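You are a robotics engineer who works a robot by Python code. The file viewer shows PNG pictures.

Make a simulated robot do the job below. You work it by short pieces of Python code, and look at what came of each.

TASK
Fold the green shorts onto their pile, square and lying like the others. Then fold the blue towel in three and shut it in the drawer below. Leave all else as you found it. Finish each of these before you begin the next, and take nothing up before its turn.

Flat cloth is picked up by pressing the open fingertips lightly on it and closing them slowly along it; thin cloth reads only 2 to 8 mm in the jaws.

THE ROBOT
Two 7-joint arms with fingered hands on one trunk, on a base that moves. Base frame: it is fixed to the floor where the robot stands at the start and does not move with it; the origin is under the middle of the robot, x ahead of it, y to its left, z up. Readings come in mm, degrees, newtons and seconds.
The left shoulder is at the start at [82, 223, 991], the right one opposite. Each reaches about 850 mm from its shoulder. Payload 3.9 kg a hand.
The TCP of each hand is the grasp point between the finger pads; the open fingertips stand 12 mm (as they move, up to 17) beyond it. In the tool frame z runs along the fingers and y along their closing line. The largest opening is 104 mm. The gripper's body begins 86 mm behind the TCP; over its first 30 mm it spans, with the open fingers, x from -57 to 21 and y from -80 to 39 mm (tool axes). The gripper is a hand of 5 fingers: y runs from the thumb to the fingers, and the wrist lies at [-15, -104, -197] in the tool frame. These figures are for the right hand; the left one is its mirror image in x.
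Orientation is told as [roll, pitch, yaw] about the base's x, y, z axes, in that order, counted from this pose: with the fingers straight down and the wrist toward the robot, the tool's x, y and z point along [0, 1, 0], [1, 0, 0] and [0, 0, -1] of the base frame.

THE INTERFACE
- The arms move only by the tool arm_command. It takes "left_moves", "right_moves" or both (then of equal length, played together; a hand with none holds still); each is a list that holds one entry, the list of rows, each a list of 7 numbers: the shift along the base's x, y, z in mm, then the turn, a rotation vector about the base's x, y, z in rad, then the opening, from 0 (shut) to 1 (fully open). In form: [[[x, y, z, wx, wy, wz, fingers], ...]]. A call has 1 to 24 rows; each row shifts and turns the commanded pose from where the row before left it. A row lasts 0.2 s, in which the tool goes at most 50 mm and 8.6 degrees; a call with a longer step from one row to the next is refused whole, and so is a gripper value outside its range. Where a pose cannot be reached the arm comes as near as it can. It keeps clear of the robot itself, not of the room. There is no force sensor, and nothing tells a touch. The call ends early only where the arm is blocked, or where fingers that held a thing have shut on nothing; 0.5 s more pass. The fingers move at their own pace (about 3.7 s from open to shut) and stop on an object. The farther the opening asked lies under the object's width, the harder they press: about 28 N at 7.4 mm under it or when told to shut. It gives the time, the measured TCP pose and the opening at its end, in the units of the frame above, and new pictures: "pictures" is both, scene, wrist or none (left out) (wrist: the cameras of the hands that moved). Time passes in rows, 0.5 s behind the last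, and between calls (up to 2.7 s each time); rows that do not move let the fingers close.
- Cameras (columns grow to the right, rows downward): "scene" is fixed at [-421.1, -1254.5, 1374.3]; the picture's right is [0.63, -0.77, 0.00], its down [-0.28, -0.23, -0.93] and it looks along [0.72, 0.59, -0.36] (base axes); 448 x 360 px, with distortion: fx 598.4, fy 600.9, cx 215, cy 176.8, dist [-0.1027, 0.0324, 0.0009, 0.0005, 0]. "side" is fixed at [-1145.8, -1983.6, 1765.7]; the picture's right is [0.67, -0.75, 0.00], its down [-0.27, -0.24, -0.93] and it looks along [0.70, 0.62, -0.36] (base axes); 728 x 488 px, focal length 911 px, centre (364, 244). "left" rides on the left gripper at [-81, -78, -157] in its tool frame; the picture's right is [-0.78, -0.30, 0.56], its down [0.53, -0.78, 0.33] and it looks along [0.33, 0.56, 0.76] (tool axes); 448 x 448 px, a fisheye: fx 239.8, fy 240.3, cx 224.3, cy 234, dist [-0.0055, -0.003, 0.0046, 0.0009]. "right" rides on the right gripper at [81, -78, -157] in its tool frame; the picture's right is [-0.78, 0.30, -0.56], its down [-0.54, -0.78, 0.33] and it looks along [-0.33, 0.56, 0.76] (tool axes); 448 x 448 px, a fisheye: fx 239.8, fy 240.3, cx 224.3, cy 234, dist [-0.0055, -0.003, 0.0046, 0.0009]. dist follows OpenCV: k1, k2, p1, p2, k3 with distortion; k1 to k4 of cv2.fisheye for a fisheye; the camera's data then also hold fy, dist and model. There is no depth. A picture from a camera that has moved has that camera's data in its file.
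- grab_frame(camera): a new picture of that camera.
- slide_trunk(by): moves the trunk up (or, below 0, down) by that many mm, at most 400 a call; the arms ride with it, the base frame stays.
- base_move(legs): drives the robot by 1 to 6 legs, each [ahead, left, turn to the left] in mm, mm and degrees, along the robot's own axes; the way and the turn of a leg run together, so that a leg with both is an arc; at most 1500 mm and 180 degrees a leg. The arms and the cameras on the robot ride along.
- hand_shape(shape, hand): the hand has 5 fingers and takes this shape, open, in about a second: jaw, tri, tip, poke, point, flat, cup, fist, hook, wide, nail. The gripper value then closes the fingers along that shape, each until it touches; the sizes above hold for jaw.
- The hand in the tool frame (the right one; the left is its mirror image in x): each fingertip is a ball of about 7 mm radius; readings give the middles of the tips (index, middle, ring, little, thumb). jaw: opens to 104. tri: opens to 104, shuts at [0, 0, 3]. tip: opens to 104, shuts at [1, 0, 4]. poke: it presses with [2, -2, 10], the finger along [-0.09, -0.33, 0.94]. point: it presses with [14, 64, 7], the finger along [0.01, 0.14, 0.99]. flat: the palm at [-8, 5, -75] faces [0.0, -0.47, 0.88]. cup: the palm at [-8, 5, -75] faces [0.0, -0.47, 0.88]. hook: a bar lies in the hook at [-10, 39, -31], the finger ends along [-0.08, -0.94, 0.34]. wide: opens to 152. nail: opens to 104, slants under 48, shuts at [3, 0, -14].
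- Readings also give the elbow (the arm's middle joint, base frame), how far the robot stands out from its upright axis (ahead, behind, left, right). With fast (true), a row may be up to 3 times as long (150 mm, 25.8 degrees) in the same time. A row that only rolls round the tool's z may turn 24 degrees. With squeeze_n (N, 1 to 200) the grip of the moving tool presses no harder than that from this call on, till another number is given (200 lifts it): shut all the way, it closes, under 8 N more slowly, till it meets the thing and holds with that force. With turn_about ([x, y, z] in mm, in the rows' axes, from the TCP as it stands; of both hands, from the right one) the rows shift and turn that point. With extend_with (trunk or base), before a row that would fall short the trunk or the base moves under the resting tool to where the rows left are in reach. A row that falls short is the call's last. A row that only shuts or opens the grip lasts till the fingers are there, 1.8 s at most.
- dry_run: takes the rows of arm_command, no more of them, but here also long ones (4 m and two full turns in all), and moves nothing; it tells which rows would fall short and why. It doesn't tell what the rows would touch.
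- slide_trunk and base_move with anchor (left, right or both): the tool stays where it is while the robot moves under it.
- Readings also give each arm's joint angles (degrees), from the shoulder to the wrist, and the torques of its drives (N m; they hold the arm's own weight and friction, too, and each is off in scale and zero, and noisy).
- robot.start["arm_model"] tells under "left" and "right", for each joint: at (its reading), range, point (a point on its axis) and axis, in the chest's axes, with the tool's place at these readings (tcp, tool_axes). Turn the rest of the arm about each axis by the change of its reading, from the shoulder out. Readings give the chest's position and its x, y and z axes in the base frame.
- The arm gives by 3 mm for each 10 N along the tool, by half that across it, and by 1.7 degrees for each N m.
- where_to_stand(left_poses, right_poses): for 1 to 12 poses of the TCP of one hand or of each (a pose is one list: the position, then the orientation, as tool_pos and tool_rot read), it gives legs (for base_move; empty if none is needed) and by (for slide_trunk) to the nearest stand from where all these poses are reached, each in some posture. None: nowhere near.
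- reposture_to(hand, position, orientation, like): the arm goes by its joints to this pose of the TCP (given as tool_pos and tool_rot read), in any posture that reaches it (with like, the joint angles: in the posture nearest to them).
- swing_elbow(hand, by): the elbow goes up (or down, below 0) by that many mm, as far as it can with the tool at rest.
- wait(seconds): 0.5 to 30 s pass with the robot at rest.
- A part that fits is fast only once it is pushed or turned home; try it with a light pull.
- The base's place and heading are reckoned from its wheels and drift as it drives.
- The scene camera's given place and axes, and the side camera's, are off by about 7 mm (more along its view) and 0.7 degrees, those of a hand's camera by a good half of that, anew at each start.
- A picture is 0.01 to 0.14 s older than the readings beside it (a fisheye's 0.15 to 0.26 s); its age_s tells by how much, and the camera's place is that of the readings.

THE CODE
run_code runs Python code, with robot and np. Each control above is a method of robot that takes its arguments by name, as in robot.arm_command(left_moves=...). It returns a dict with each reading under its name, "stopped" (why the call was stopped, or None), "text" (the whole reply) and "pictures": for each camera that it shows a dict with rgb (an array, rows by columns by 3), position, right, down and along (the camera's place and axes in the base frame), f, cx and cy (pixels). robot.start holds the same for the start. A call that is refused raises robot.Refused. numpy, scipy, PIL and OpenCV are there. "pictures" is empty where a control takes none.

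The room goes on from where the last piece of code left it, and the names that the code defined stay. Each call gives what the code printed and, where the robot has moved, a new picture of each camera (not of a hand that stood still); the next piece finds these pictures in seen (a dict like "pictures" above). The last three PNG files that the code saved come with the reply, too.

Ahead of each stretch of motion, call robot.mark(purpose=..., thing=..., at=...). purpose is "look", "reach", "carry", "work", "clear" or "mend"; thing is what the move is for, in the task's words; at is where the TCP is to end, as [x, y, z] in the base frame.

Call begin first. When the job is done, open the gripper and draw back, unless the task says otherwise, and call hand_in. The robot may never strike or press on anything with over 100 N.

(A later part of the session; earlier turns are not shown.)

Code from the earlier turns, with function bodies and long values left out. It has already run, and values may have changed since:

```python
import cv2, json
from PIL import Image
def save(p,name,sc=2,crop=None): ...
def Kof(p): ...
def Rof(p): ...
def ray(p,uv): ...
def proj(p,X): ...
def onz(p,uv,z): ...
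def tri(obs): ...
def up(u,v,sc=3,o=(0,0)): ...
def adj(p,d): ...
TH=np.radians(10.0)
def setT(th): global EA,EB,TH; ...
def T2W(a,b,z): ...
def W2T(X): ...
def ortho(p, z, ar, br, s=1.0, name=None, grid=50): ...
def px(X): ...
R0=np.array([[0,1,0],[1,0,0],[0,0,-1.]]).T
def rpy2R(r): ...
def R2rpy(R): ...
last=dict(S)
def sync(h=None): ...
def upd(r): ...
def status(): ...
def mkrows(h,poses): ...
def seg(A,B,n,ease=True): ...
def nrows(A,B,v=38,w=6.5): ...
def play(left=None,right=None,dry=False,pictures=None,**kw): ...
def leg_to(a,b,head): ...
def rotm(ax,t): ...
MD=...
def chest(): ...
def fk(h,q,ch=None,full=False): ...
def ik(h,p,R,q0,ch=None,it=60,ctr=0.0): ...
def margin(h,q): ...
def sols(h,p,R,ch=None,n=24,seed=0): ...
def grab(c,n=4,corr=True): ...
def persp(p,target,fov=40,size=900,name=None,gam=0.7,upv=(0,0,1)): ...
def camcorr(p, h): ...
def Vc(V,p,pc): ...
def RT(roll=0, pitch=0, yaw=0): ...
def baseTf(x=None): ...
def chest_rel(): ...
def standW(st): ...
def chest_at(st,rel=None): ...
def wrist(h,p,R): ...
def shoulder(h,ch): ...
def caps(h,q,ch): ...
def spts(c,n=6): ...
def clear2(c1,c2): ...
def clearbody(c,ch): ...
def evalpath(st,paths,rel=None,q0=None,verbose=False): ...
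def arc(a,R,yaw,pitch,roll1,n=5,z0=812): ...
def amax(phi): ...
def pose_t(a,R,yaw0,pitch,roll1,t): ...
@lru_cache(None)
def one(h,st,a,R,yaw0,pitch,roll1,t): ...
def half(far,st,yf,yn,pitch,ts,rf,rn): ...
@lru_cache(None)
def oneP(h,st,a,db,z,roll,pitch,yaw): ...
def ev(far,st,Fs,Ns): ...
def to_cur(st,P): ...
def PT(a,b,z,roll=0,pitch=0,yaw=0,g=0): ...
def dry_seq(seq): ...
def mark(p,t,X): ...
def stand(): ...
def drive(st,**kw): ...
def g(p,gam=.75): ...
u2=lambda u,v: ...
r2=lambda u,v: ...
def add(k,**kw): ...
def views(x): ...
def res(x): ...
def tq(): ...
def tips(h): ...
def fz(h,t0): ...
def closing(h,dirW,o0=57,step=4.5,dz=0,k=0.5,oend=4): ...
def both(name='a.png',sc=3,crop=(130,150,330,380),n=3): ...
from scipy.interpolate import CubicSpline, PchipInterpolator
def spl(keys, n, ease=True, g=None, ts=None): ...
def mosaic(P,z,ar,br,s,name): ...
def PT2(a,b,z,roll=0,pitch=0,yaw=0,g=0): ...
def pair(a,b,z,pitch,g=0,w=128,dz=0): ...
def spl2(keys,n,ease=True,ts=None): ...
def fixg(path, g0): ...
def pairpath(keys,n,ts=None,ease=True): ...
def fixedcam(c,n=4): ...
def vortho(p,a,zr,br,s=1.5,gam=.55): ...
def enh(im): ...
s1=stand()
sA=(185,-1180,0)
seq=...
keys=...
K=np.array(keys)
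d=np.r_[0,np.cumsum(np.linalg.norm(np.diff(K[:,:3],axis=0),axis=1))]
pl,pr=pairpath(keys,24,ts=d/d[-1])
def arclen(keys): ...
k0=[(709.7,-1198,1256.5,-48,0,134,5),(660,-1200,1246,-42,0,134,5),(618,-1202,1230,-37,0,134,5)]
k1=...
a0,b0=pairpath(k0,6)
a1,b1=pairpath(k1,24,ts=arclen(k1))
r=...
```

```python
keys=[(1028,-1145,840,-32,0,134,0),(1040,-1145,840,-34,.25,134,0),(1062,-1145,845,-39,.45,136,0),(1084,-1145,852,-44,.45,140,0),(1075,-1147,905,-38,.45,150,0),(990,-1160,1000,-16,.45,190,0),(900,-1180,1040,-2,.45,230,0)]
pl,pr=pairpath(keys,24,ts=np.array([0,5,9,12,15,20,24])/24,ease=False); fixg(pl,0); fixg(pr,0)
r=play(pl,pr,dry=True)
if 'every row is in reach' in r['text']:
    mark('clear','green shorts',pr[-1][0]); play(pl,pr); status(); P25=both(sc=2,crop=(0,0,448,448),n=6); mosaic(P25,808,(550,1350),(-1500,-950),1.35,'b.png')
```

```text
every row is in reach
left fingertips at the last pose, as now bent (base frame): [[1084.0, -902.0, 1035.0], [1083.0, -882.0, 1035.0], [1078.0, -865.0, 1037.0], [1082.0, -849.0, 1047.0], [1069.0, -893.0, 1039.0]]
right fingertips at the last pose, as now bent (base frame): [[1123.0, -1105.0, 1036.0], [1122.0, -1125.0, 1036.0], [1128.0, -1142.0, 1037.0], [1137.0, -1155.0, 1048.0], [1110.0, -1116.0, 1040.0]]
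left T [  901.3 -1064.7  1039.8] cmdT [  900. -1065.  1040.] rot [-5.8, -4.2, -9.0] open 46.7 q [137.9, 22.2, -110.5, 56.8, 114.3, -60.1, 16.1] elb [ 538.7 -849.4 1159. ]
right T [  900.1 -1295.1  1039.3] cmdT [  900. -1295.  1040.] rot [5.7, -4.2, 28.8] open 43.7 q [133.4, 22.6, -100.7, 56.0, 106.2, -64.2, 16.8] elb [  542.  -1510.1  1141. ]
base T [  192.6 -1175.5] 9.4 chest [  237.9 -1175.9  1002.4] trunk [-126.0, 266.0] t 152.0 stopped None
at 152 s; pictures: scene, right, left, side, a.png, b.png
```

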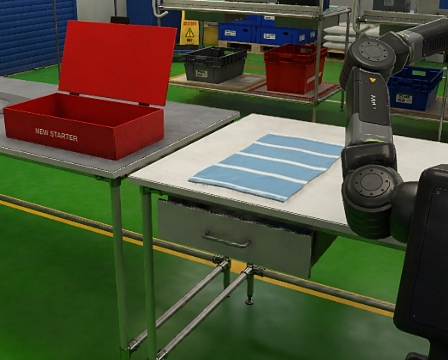

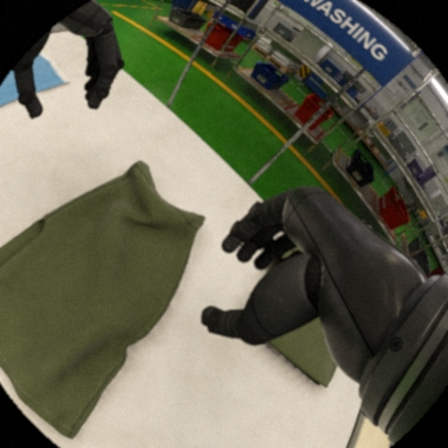

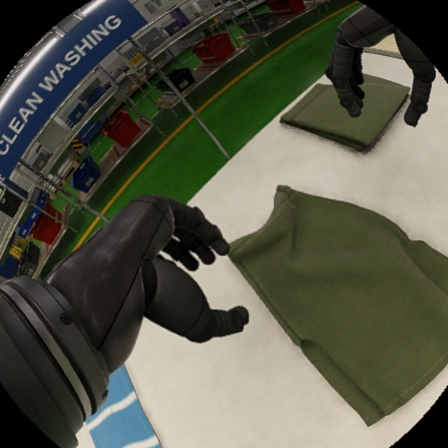

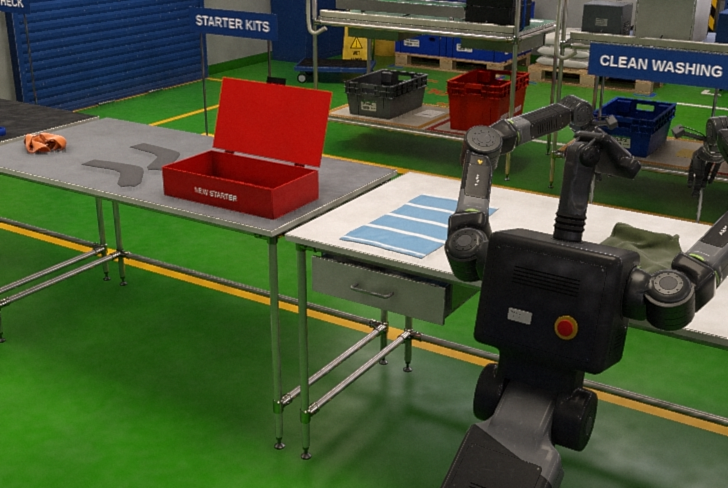

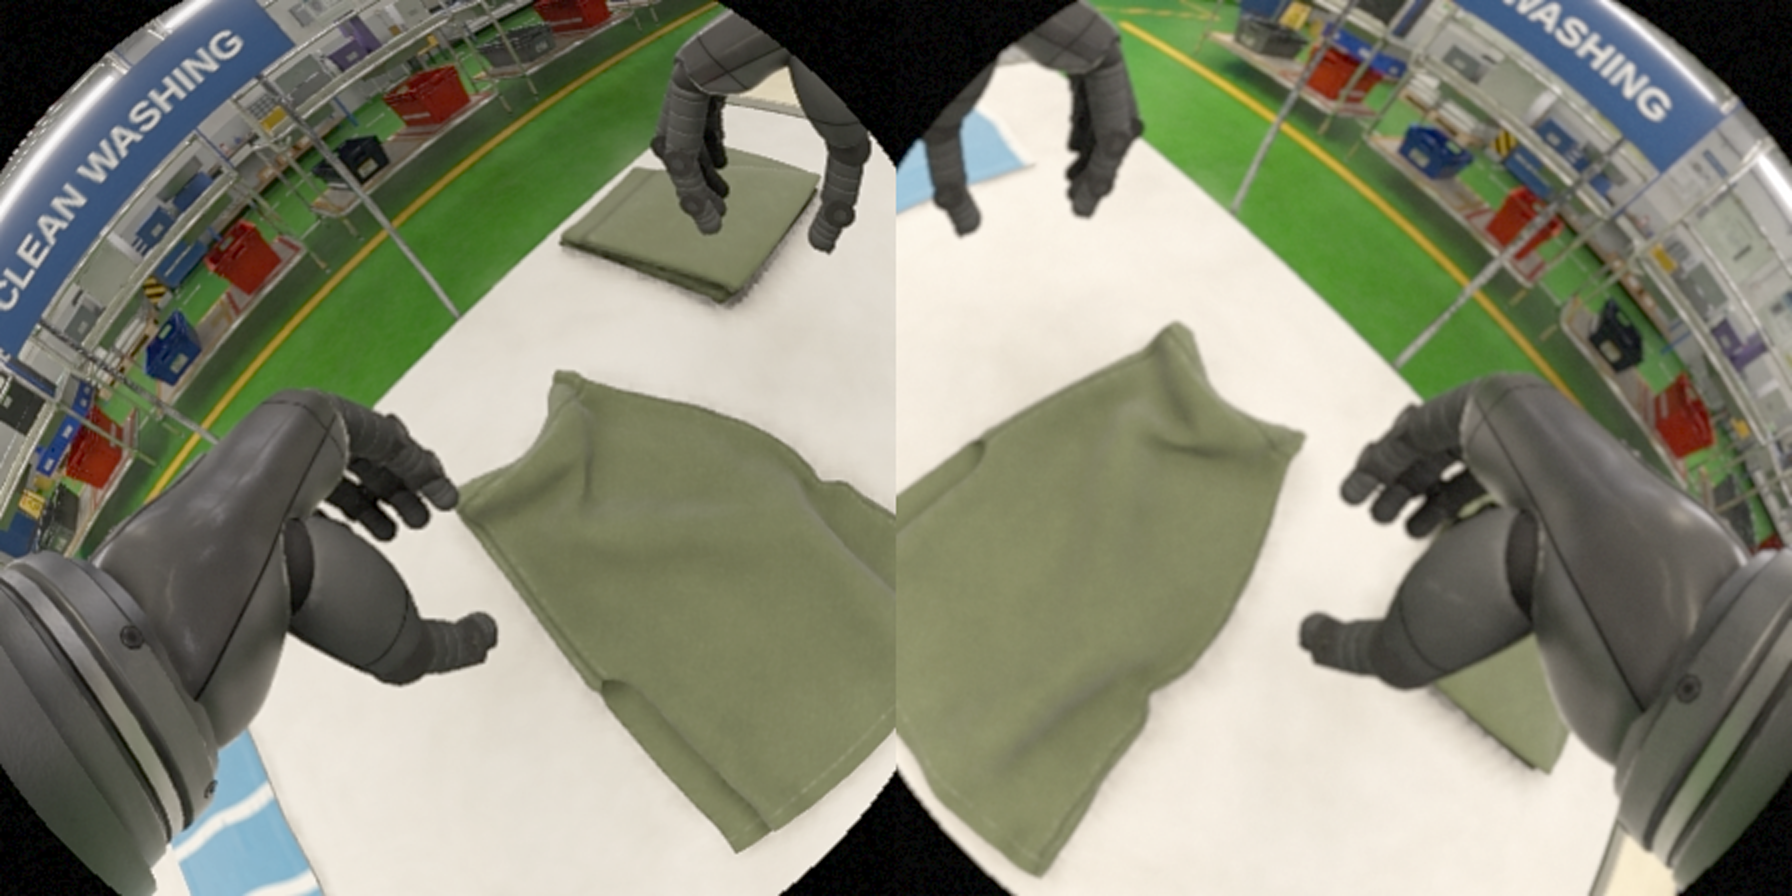

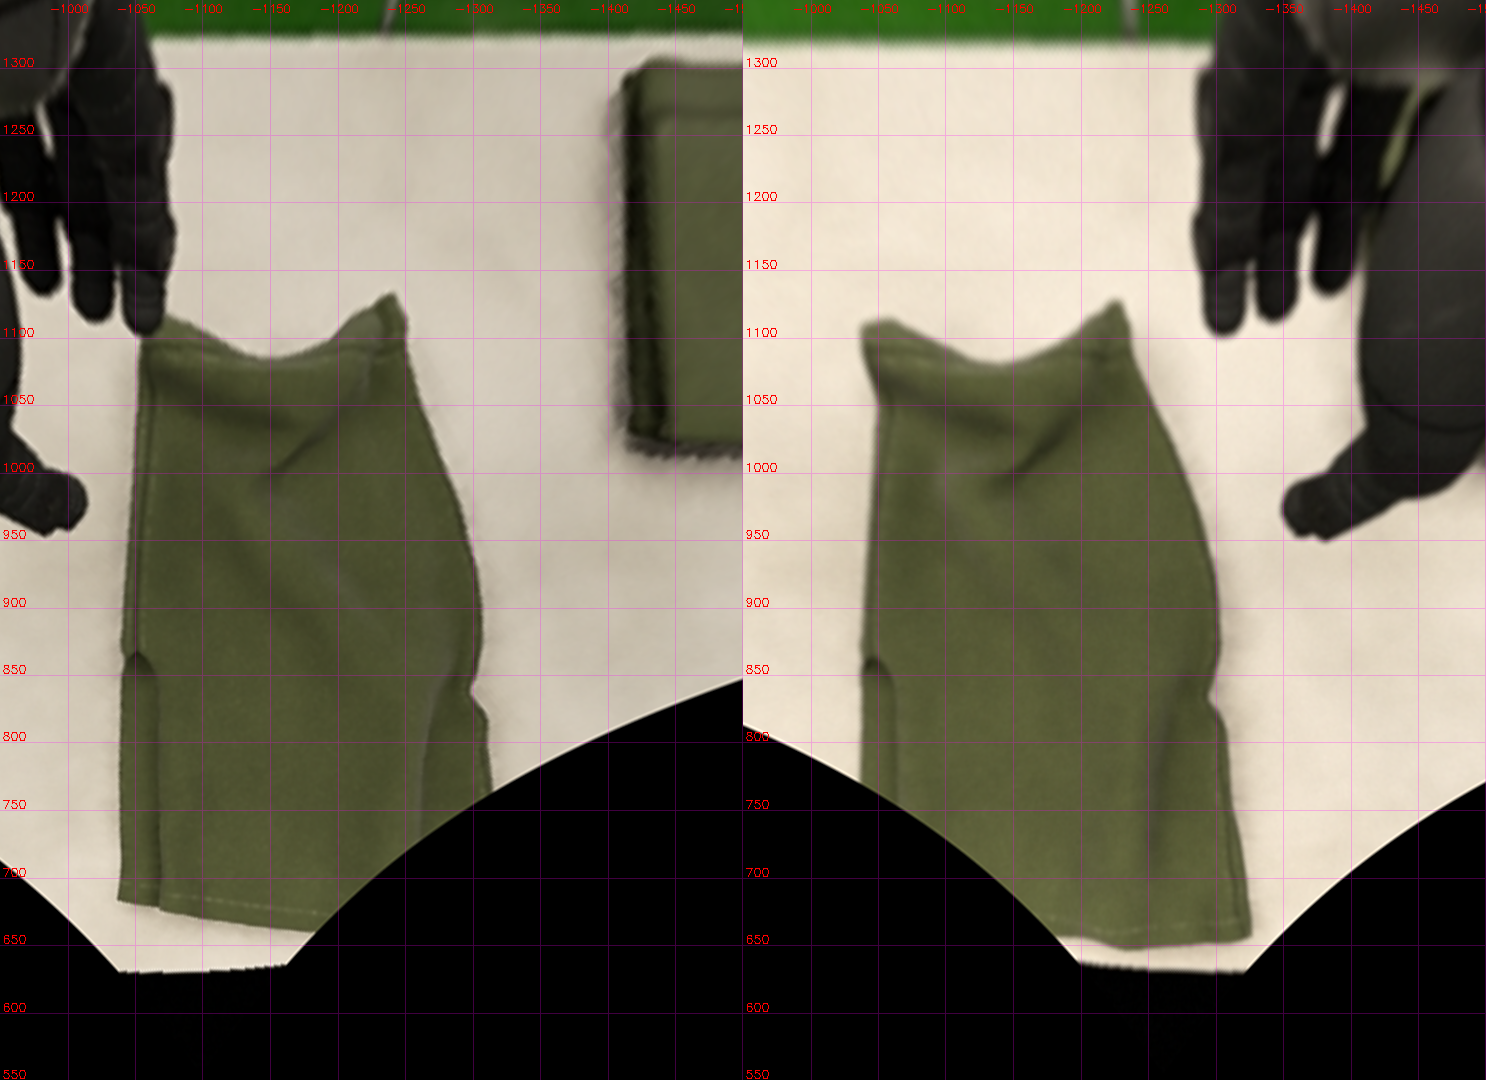

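```python
P25={h:camcorr(grab(h,10),h) for h in ('left','right')}
print(W2T(P25['left']['position']),W2T(P25['right']['position']))
va=persp(P25['left'],T2W(1070,-1145,815),36,800,gam=.6); vb=persp(P25['right'],T2W(1070,-1145,815),36,800,gam=.6)
Image.fromarray(np.concatenate([va['rgb'],vb['rgb']],1)).save('a.png')
vc=persp(P25['right'],T2W(780,-1270,815),50,900,gam=.6,upv=EA); Image.fromarray(enh(vc['rgb'])).save('b.png')
SD=fixedcam('side',8); save(g(SD,.6),'c.png',9,(590,205,700,285))
```

```text
[  793.9 -1097.6  1201.2] [  795.6 -1262.3  1193.3]
at 152 s; pictures: a.png, b.png, c.png
```

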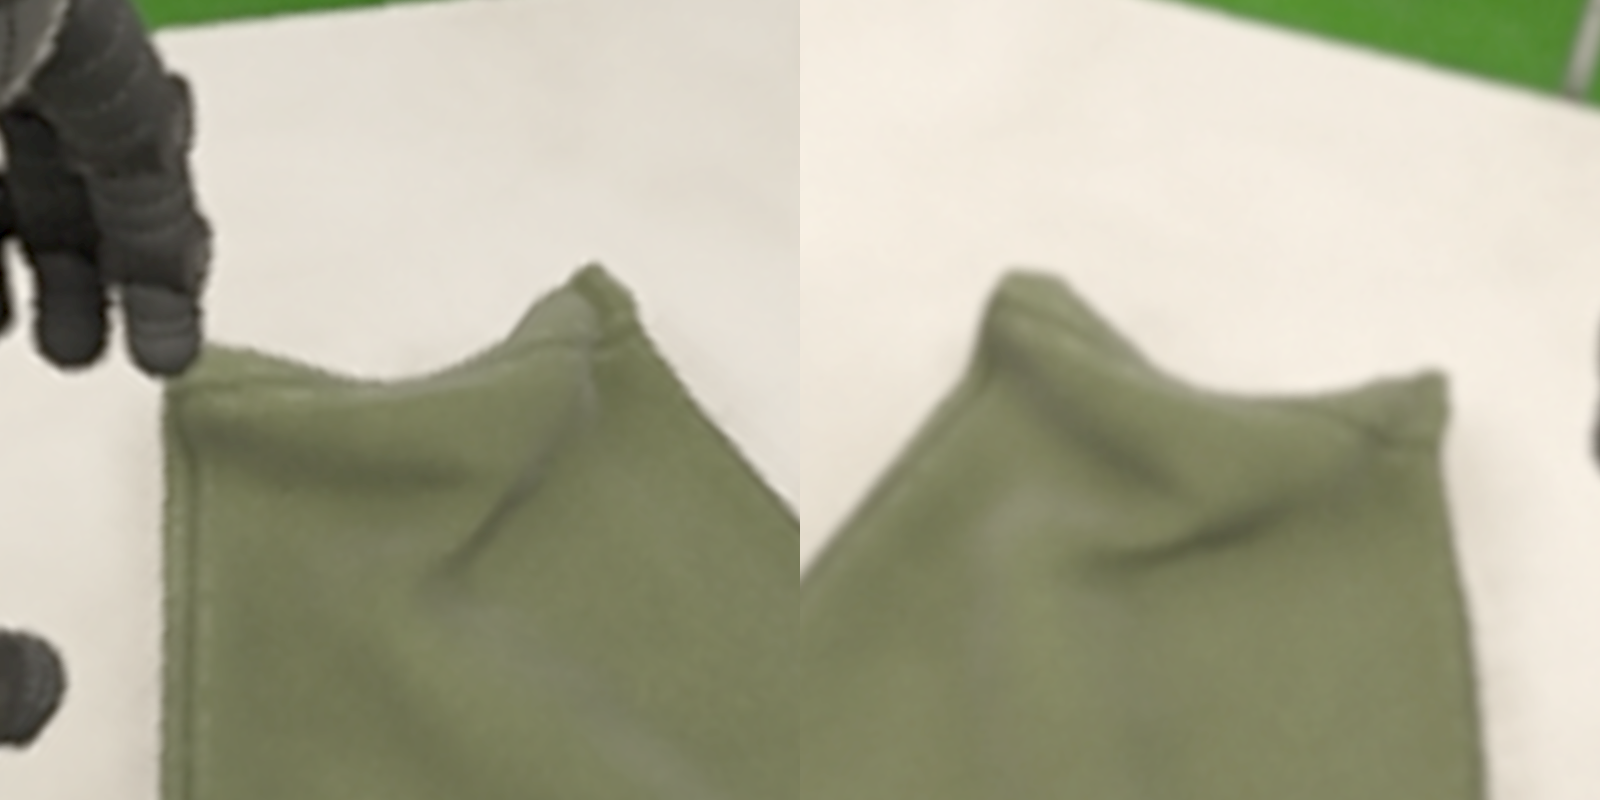

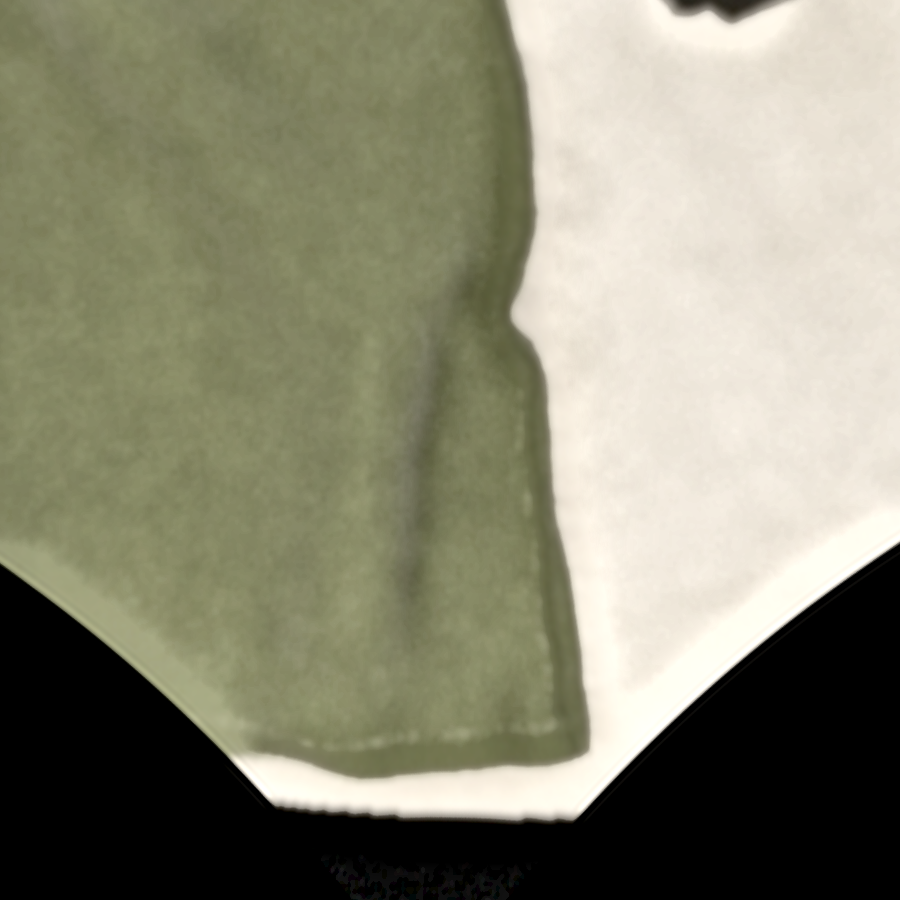

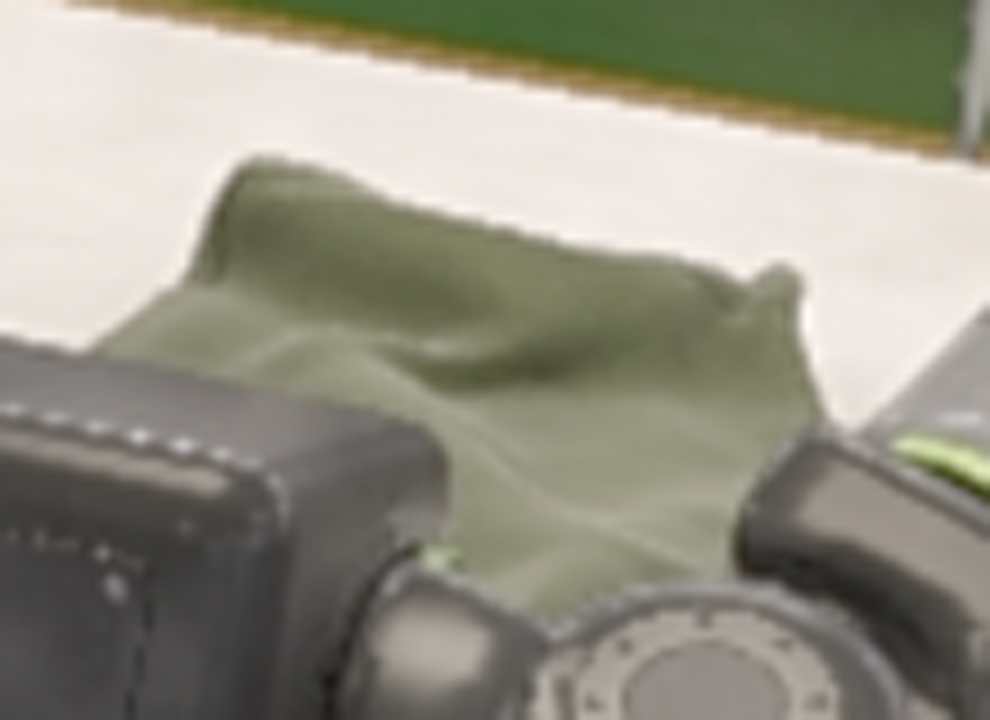

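```python
def H(a,b,z,roll,pitch,yaw,g,psi=0):
    return [T2W(a,b,z),rotm([0,0,1],TH+np.radians(psi))@rotm([0,1,0],np.radians(pitch))@rotm([1,0,0],np.radians(roll))@rotm([0,0,1],np.radians(yaw))@R0,g]
def splH(keys,n,ease=True,ts=None):
    K=np.array(keys,float); t=np.linspace(0,1,len(K)) if ts is None else np.array(ts,float)
    f=PchipInterpolator(t,K); u=np.arange(1,n+1)/n
    if ease: u=0.45*u+0.55*(3*u*u-2*u**3)
    return [H(*f(x)) for x in u]
kl=[(900,-1065,1040,-7,-2,-19,.45,0),(880,-1100,950,-8,-1.5,-10,.8,-3),(871,-1120,872,-8,-1.5,-4,1,-5)]
kr=[(900,-1295,1040,7,-2,19,.45,0),(872,-1290,950,8,-1.5,10,.8,-3),(855,-1286,872,8,-1.5,4,1,-5)]
pl,pr=splH(kl,11),splH(kr,11)
r=play(pl+[H(871,-1120,812,-8,-1.5,-4,1,-5)],pr+[H(855,-1286,812,8,-1.5,4,1,-5)],dry=True)
if 'every row is in reach' in r['text']:
    mark('reach','green shorts',pr[-1][0]); play(pl,pr); status(); P26=both(sc=2,crop=(0,0,448,448),n=6); mosaic(P26,814,(600,1250),(-1420,-970),1.65,'b.png'); print(tips('left'),tips('right'))
```

```text
every row is in reach
left fingertips at the last pose, as now bent (base frame): [[1083.0, -958.0, 809.0], [1082.0, -941.0, 807.0], [1083.0, -924.0, 809.0], [1084.0, -907.0, 819.0], [1022.0, -953.0, 807.0]]
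right fingertips at the last pose, as now bent (base frame): [[1094.0, -1107.0, 810.0], [1097.0, -1123.0, 808.0], [1101.0, -1140.0, 809.0], [1105.0, -1155.0, 819.0], [1035.0, -1122.0, 808.0]]
left T [  871.4 -1120.6   871.8] cmdT [  871. -1120.   872.] rot [-8.0, -1.8, 1.1] open 99.8 q [133.6, 20.8, -124.1, 80.6, 94.3, -41.8, 56.6] elb [ 553.9 -855.2 1135. ]
right T [  855.3 -1286.2   871.4] cmdT [  855. -1286.   872.] rot [7.7, -2.1, 9.1] open 98.0 q [131.0, 29.0, -116.9, 88.5, 80.5, -51.8, 69.2] elb [  537.7 -1545.9  1116. ]
base T [  192.6 -1175.5] 9.4 chest [  238.1 -1176.2  1001.6] trunk [-126.0, 266.0] t 155.5 stopped None
[[  927.8 -1136.2   871.5]
 [  931.3 -1119.9   867.9]
 [  935.5 -1103.2   869.4]
 [  933.7 -1084.8   885.6]
 [  813.5 -1112.1   868.8]] [[  909.9 -1280.7   870. ]
 [  914.5 -1297.4   868.3]
 [  913.8 -1315.    870.1]
 [  910.5 -1333.4   886.3]
 [  796.4 -1285.1   866.9]]
at 163 s; pictures: scene, right, left, side, a.png, b.png
```

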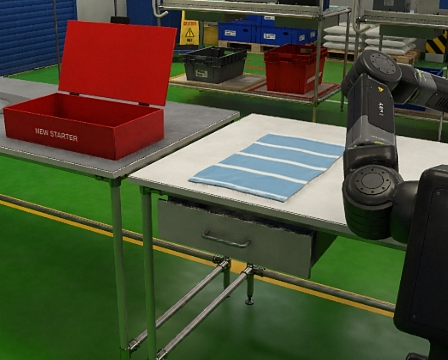

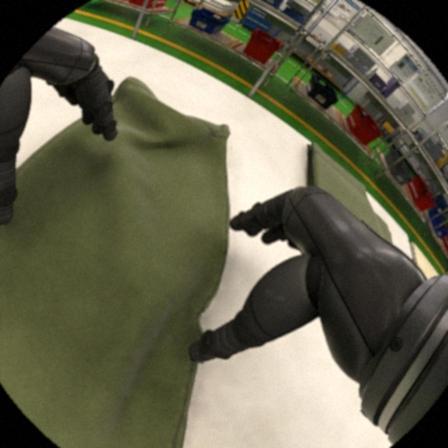

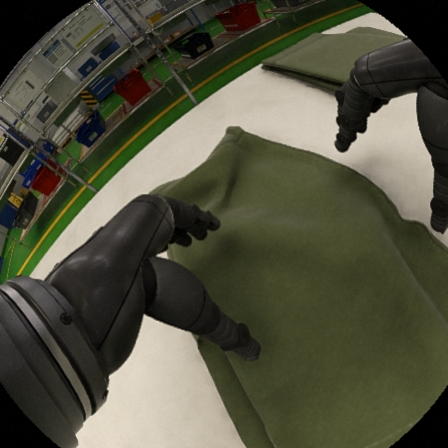

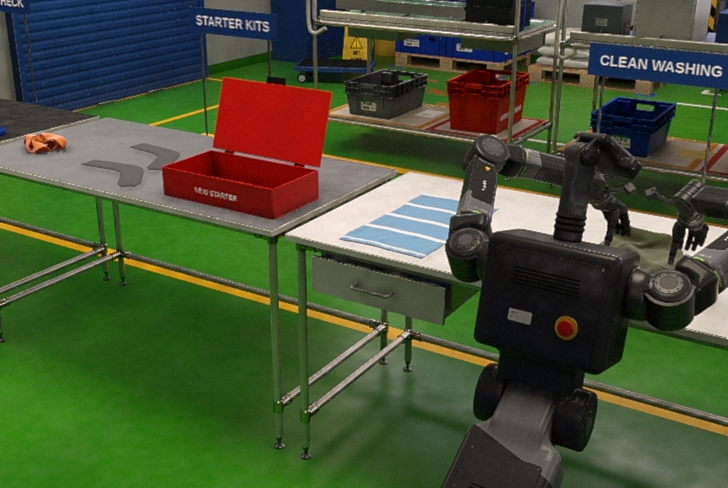

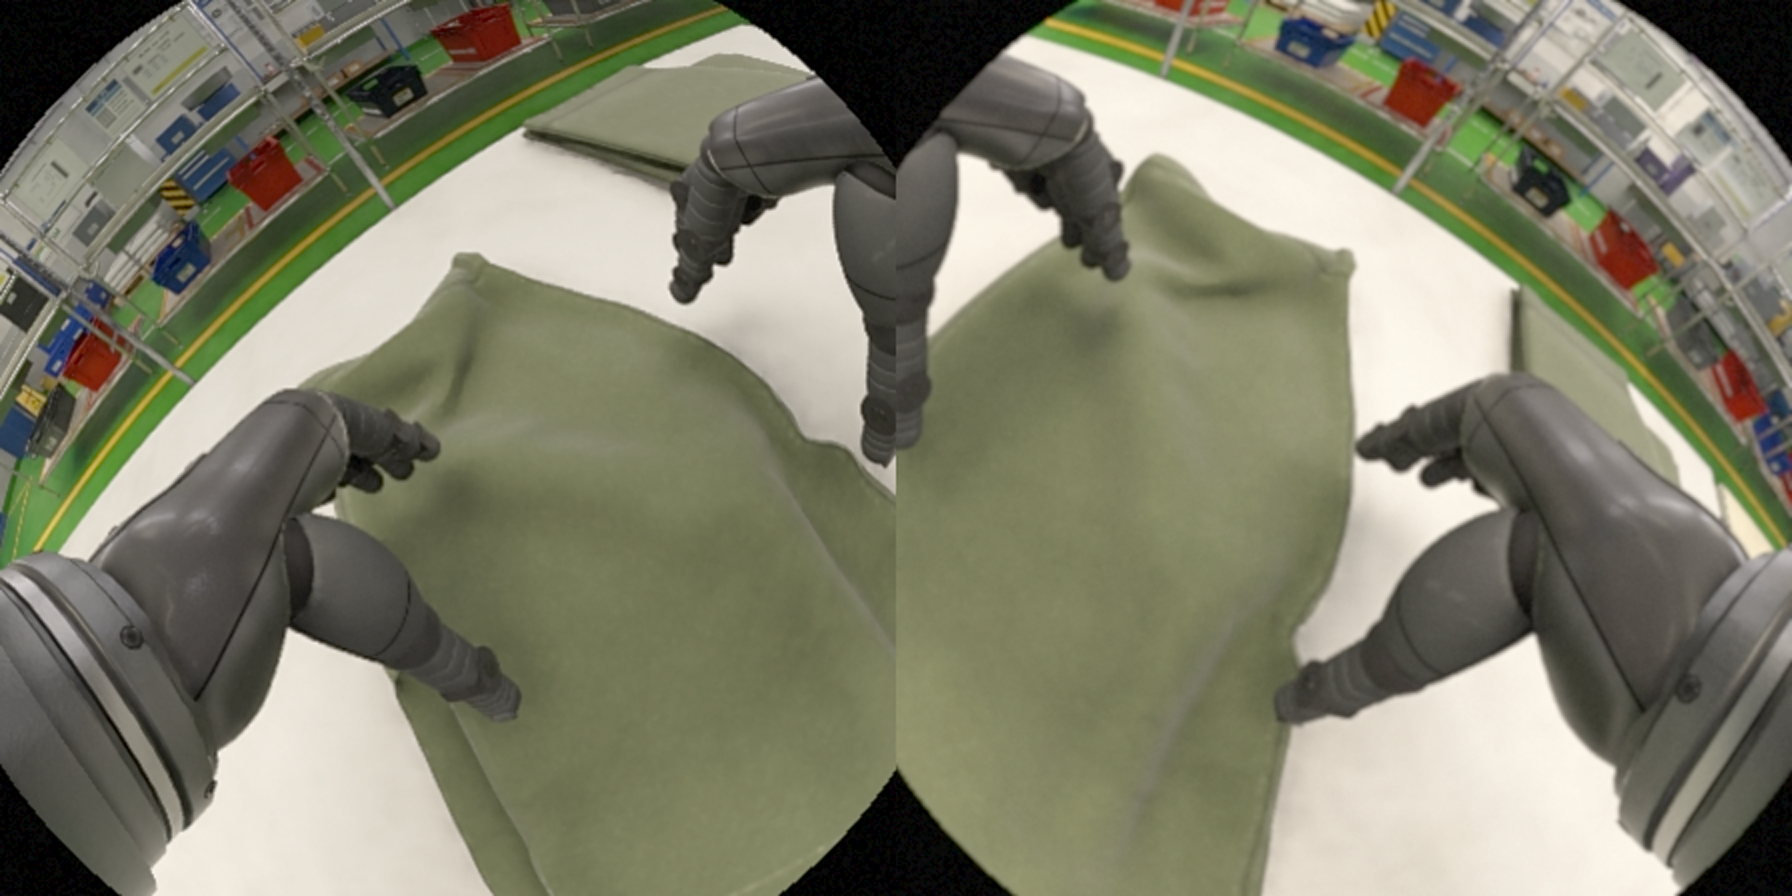

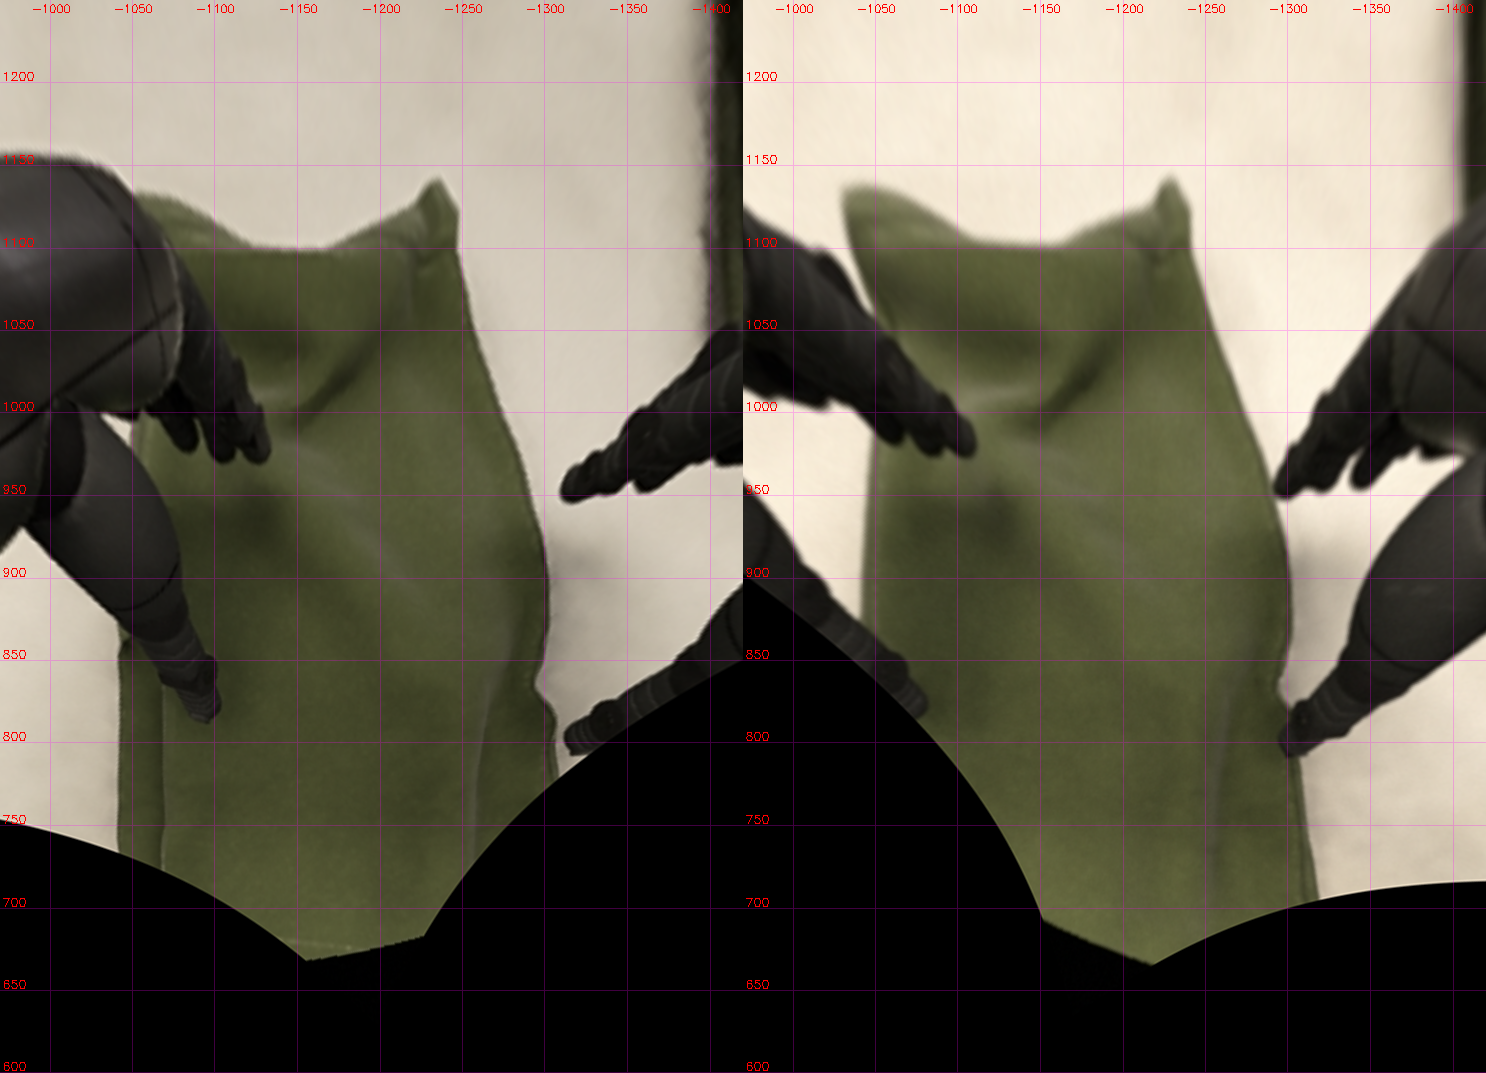

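```python
P26={h:camcorr(grab(h,12),h) for h in ('left','right')}
def orthof(p,z,ar,br,s=1.0):
    A=np.arange(ar[1],ar[0],-1/s); B=np.arange(br[1],br[0],-1/s); BB,AA=np.meshgrid(B,A)
    X=AA[...,None]*EA+BB[...,None]*EB+np.array([0,0,z]); uv=proj(p,X.reshape(-1,3)).reshape(len(A),len(B),2).astype(np.float32)
    return cv2.remap(np.log(p['rgb'].astype(np.float32).sum(2)+10),uv[...,0],uv[...,1],cv2.INTER_LINEAR)
def hmap(Ps,ar,br,zs,s=0.7,win=9,hp=(1.2,7)):
    C=[]
    for z in zs:
        I=[orthof(p,z,ar,br,s) for p in Ps]; I=[cv2.GaussianBlur(i,(0,0),hp[0])-cv2.GaussianBlur(i,(0,0),hp[1]) for i in I]; I=[np.clip(i,-.02,.02) for i in I]
        G=lambda x:cv2.GaussianBlur(x,(0,0),win)
        c=[G(I[i]*I[j])/np.sqrt(G(I[i]**2)*G(I[j]**2)+1e-14) for i in range(len(I)) for j in range(i)]; C.append(np.mean(c,0))
    C=np.array(C); return np.array(zs)[C.argmax(0)],C.max(0)
ar,br=(640,1160),(-1350,-1000)
Hh,Cf=hmap([P26['left'],P26['right'],P25['left'],P25['right']],ar,br,np.arange(796,856,2.))
col=cv2.applyColorMap(np.clip((Hh-796)/60*255,0,255).astype(np.uint8),cv2.COLORMAP_JET)[...,::-1].copy(); col[Cf<.2]//=4
Image.fromarray(np.concatenate([cv2.resize(col,(700,1040),interpolation=0),ortho(P25['right'],815,ar,br,2)],1)).save('a.png')
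for a in range(1080,660,-40): print(a,' '.join('%3d'%(Hh[int((ar[1]-a)*.7),int((br[1]-b)*.7)]-802) for b in range(-1050,-1320,-15)))
```

```text
1080  34  38  44  46  46  40  40  40  36  34  32  32  34  34  34  18  -4  -6
1040  52  52  50  50  50  44  42  40  40  36  26  42  24  20  20  18  12  -2
1000  10  12  10  16  24  24  22  18  14  14  18  20  14  12  12  10  12  10
960  12  -6  50  52  52   8  18  20  20  14  12  12  14  16  16  14  10  -6
920  16  14  14   6   8  18  28  32  28  26  28  28  40  34  24  16  12  12
880  10  14  18  50   8  10  14  18  26  28  30  34  28  26  24  20  14  14
840  12  16  16  14  14  10   8  10  14  18  32  34  46  42  30  24  14  12
800   8  16  18  16  14  12  10  12  12  14  20  46  46  40  26  20  10   8
760   6  14  16  16   6   8  10  10  10  14  24  32  38  36  22  52  40  14
720  38  52  52  52  52  -6  -6   4  12  52  20  18  10  14  20  52  -6  -6
680  -6  -6  -6  -2  16  28  34  28  -6  -6  -2  44  50  50  50  50  36  16
at 180 s; pictures: a.png
```

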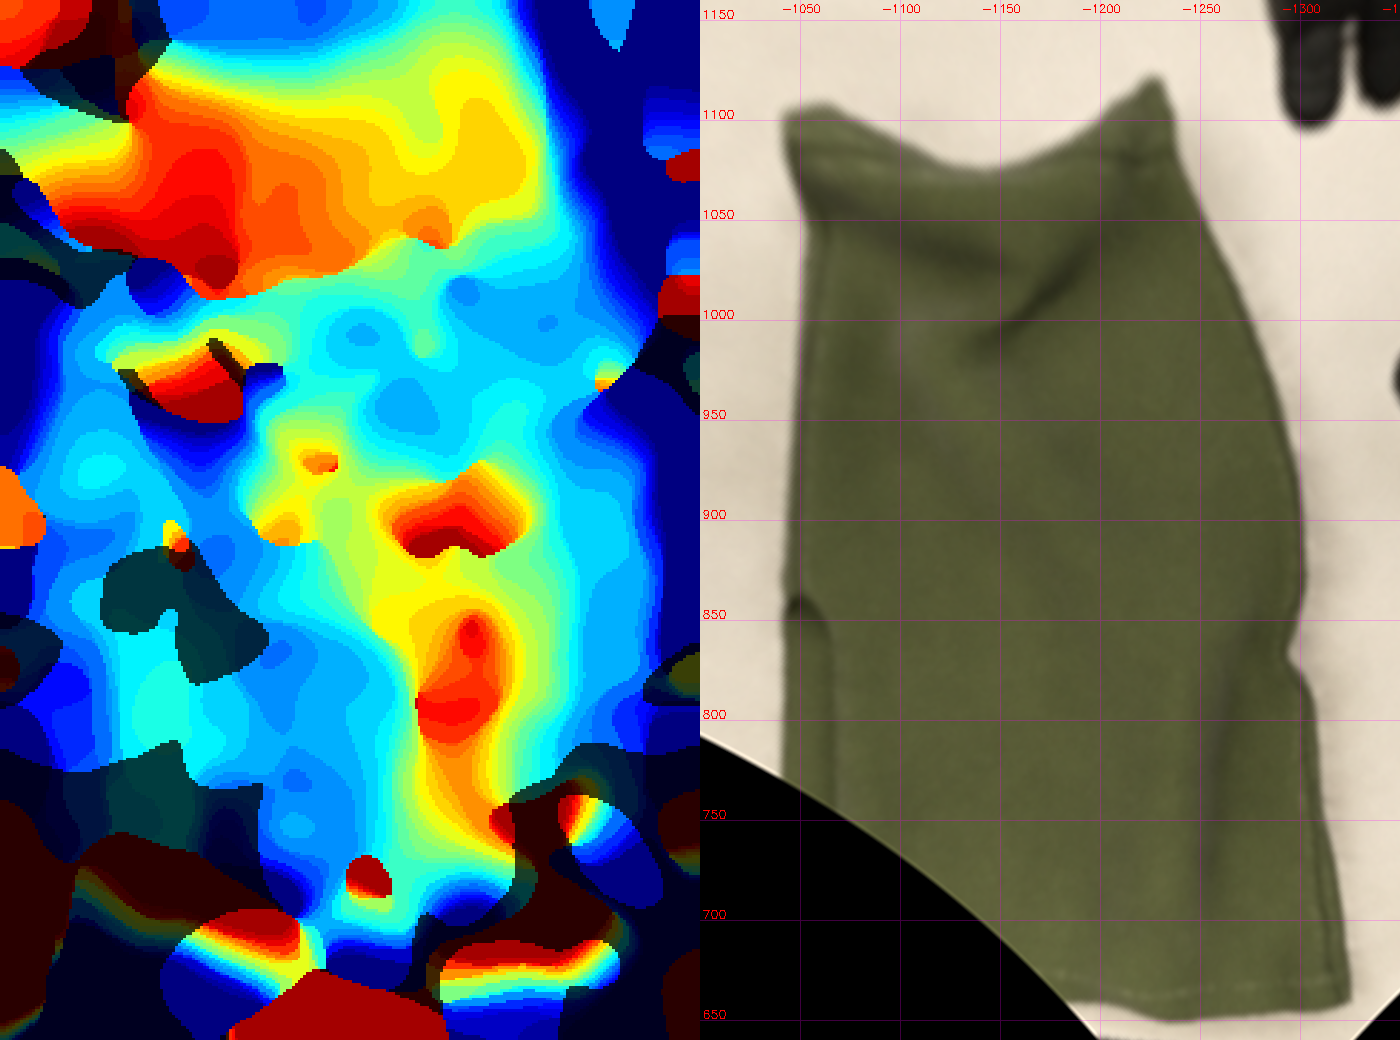

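```python
T0={h:last[h+'_joint torques'] for h in ('left','right')}
zs=[855,838,824,816]
pl=[H(871,-1120,z,-8,-1.5,-4,1,-5) for z in zs+[813.5,813.5]]; pr=[H(855,-1284,z,8,-1.5,4,1,-5) for z in zs+[811,810]]
pl+=seg(pl[-1],H(874,-1082,813.5,-8,-1.5,-4,1,-5),7)
r=play(pl,pr,dry=True)
if 'every row is in reach' in r['text']:
    mark('mend','green shorts',pl[-1][0]); play(pl,pr); status()
    for h in ('left','right'): print(h,fz(h,T0[h])); print(tips(h))
    P27=both(sc=2,crop=(0,0,448,448),n=10); mosaic(P27,812,(600,1250),(-1420,-970),1.65,'b.png')
    def htab(Ps,ar,br,a_s,b_s,zs=np.arange(796,870,2.)):
        Hh,Cf=hmap(Ps,ar,br,zs)
        print('     ',' '.join('%3d'%(abs(b)%1000) for b in b_s))
        for a in a_s: print('%5d'%a,' '.join(('%3d'%(Hh[i,j]-802) if Cf[i,j]>.3 else '  .') for i,j in [(int((ar[1]-a)*.7),int((br[1]-b)*.7)) for b in b_s]))
    htab([P27['left'],P27['right']],(640,1160),(-1350,-1000),range(1080,700,-40),range(-1020,-1320,-15))
```

```text
every row is in reach
left fingertips at the last pose, as now bent (base frame): [[1107.0, -919.0, 813.0], [1108.0, -902.0, 810.0], [1108.0, -885.0, 811.0], [1103.0, -868.0, 827.0], [990.0, -915.0, 810.0]]
right fingertips at the last pose, as now bent (base frame): [[1118.0, -1101.0, 809.0], [1125.0, -1117.0, 807.0], [1128.0, -1134.0, 808.0], [1128.0, -1153.0, 825.0], [1007.0, -1125.0, 806.0]]
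left T [  874.  -1083.2   814.3] cmdT [  874.  -1082.    813.5] rot [-8.0, -2.1, 0.8] open 99.4 q [127.0, 26.3, -124.4, 83.1, 85.2, -37.5, 58.4] elb [ 558.1 -825.5 1100. ]
right T [  855.4 -1284.    812.4] cmdT [  855. -1284.   810.] rot [7.8, -1.9, 9.1] open 95.0 q [124.8, 28.5, -118.8, 89.2, 72.5, -47.8, 75.1] elb [  549.4 -1542.8  1089. ]
base T [  192.6 -1175.5] 9.4 chest [  236.5 -1176.3  1003.1] trunk [-126.0, 266.0] t 185.5 stopped None
left [ 1.9 -3.3  1.6]
[[  930.3 -1099.1   814.3]
 [  933.9 -1082.8   810.7]
 [  936.2 -1066.2   812.8]
 [  936.4 -1047.7   828.4]
 [  812.5 -1071.3   812.7]]
right [3.8 2.3 1.8]
[[  911.4 -1277.9   811.1]
 [  915.5 -1295.1   809.9]
 [  914.  -1312.8   810.8]
 [  910.8 -1331.2   827. ]
 [  795.3 -1282.6   808.9]]
       20  35  50  65  80  95 110 125 140 155 170 185 200 215 230 245 260 275 290 305
 1080  38  42  46  46  44  44  42  42  42  42  40  38  36  34  34  34  34  28   6   0
 1040  52  50  -6  -4   8  14  16  46  50  46  40  40  38  -6  26  16  16  14  10   6
 1000  66  66  66   .   .  48  20  22  20  20  10  10  12  16  14  10   8   8   8   4
  960   .   .   .   .  56  58  -2   6   8  10  10  10  12   8   6   6   8  14  56  56
  920   .  22  24  24   6   6   6   8   8   8   8   8  10  12  16  12   6   4   4   4
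  880   .  32  38  40   0  10  12  10  10  12  16  20  20  20  18  14   8   8   8  10
  840   .  -6  22  40  22  16  20  36   8   8  10  18  20  24  30  28  24  16  12   .
  800   .   .   .  40   .   .   .   .   .  -2   8   8  66  18  24  30   .  66  32  22
  760   .   .   .   .   .   .   .   .   .   .  34  32   .   .   .  -6  -6   .   .   .
  720   .   .   .   .   .   .   .   .   .  66  66  66   .   .   .   .   .   .   .   .
at 199 s; pictures: scene, right, left, side, a.png, b.png
```

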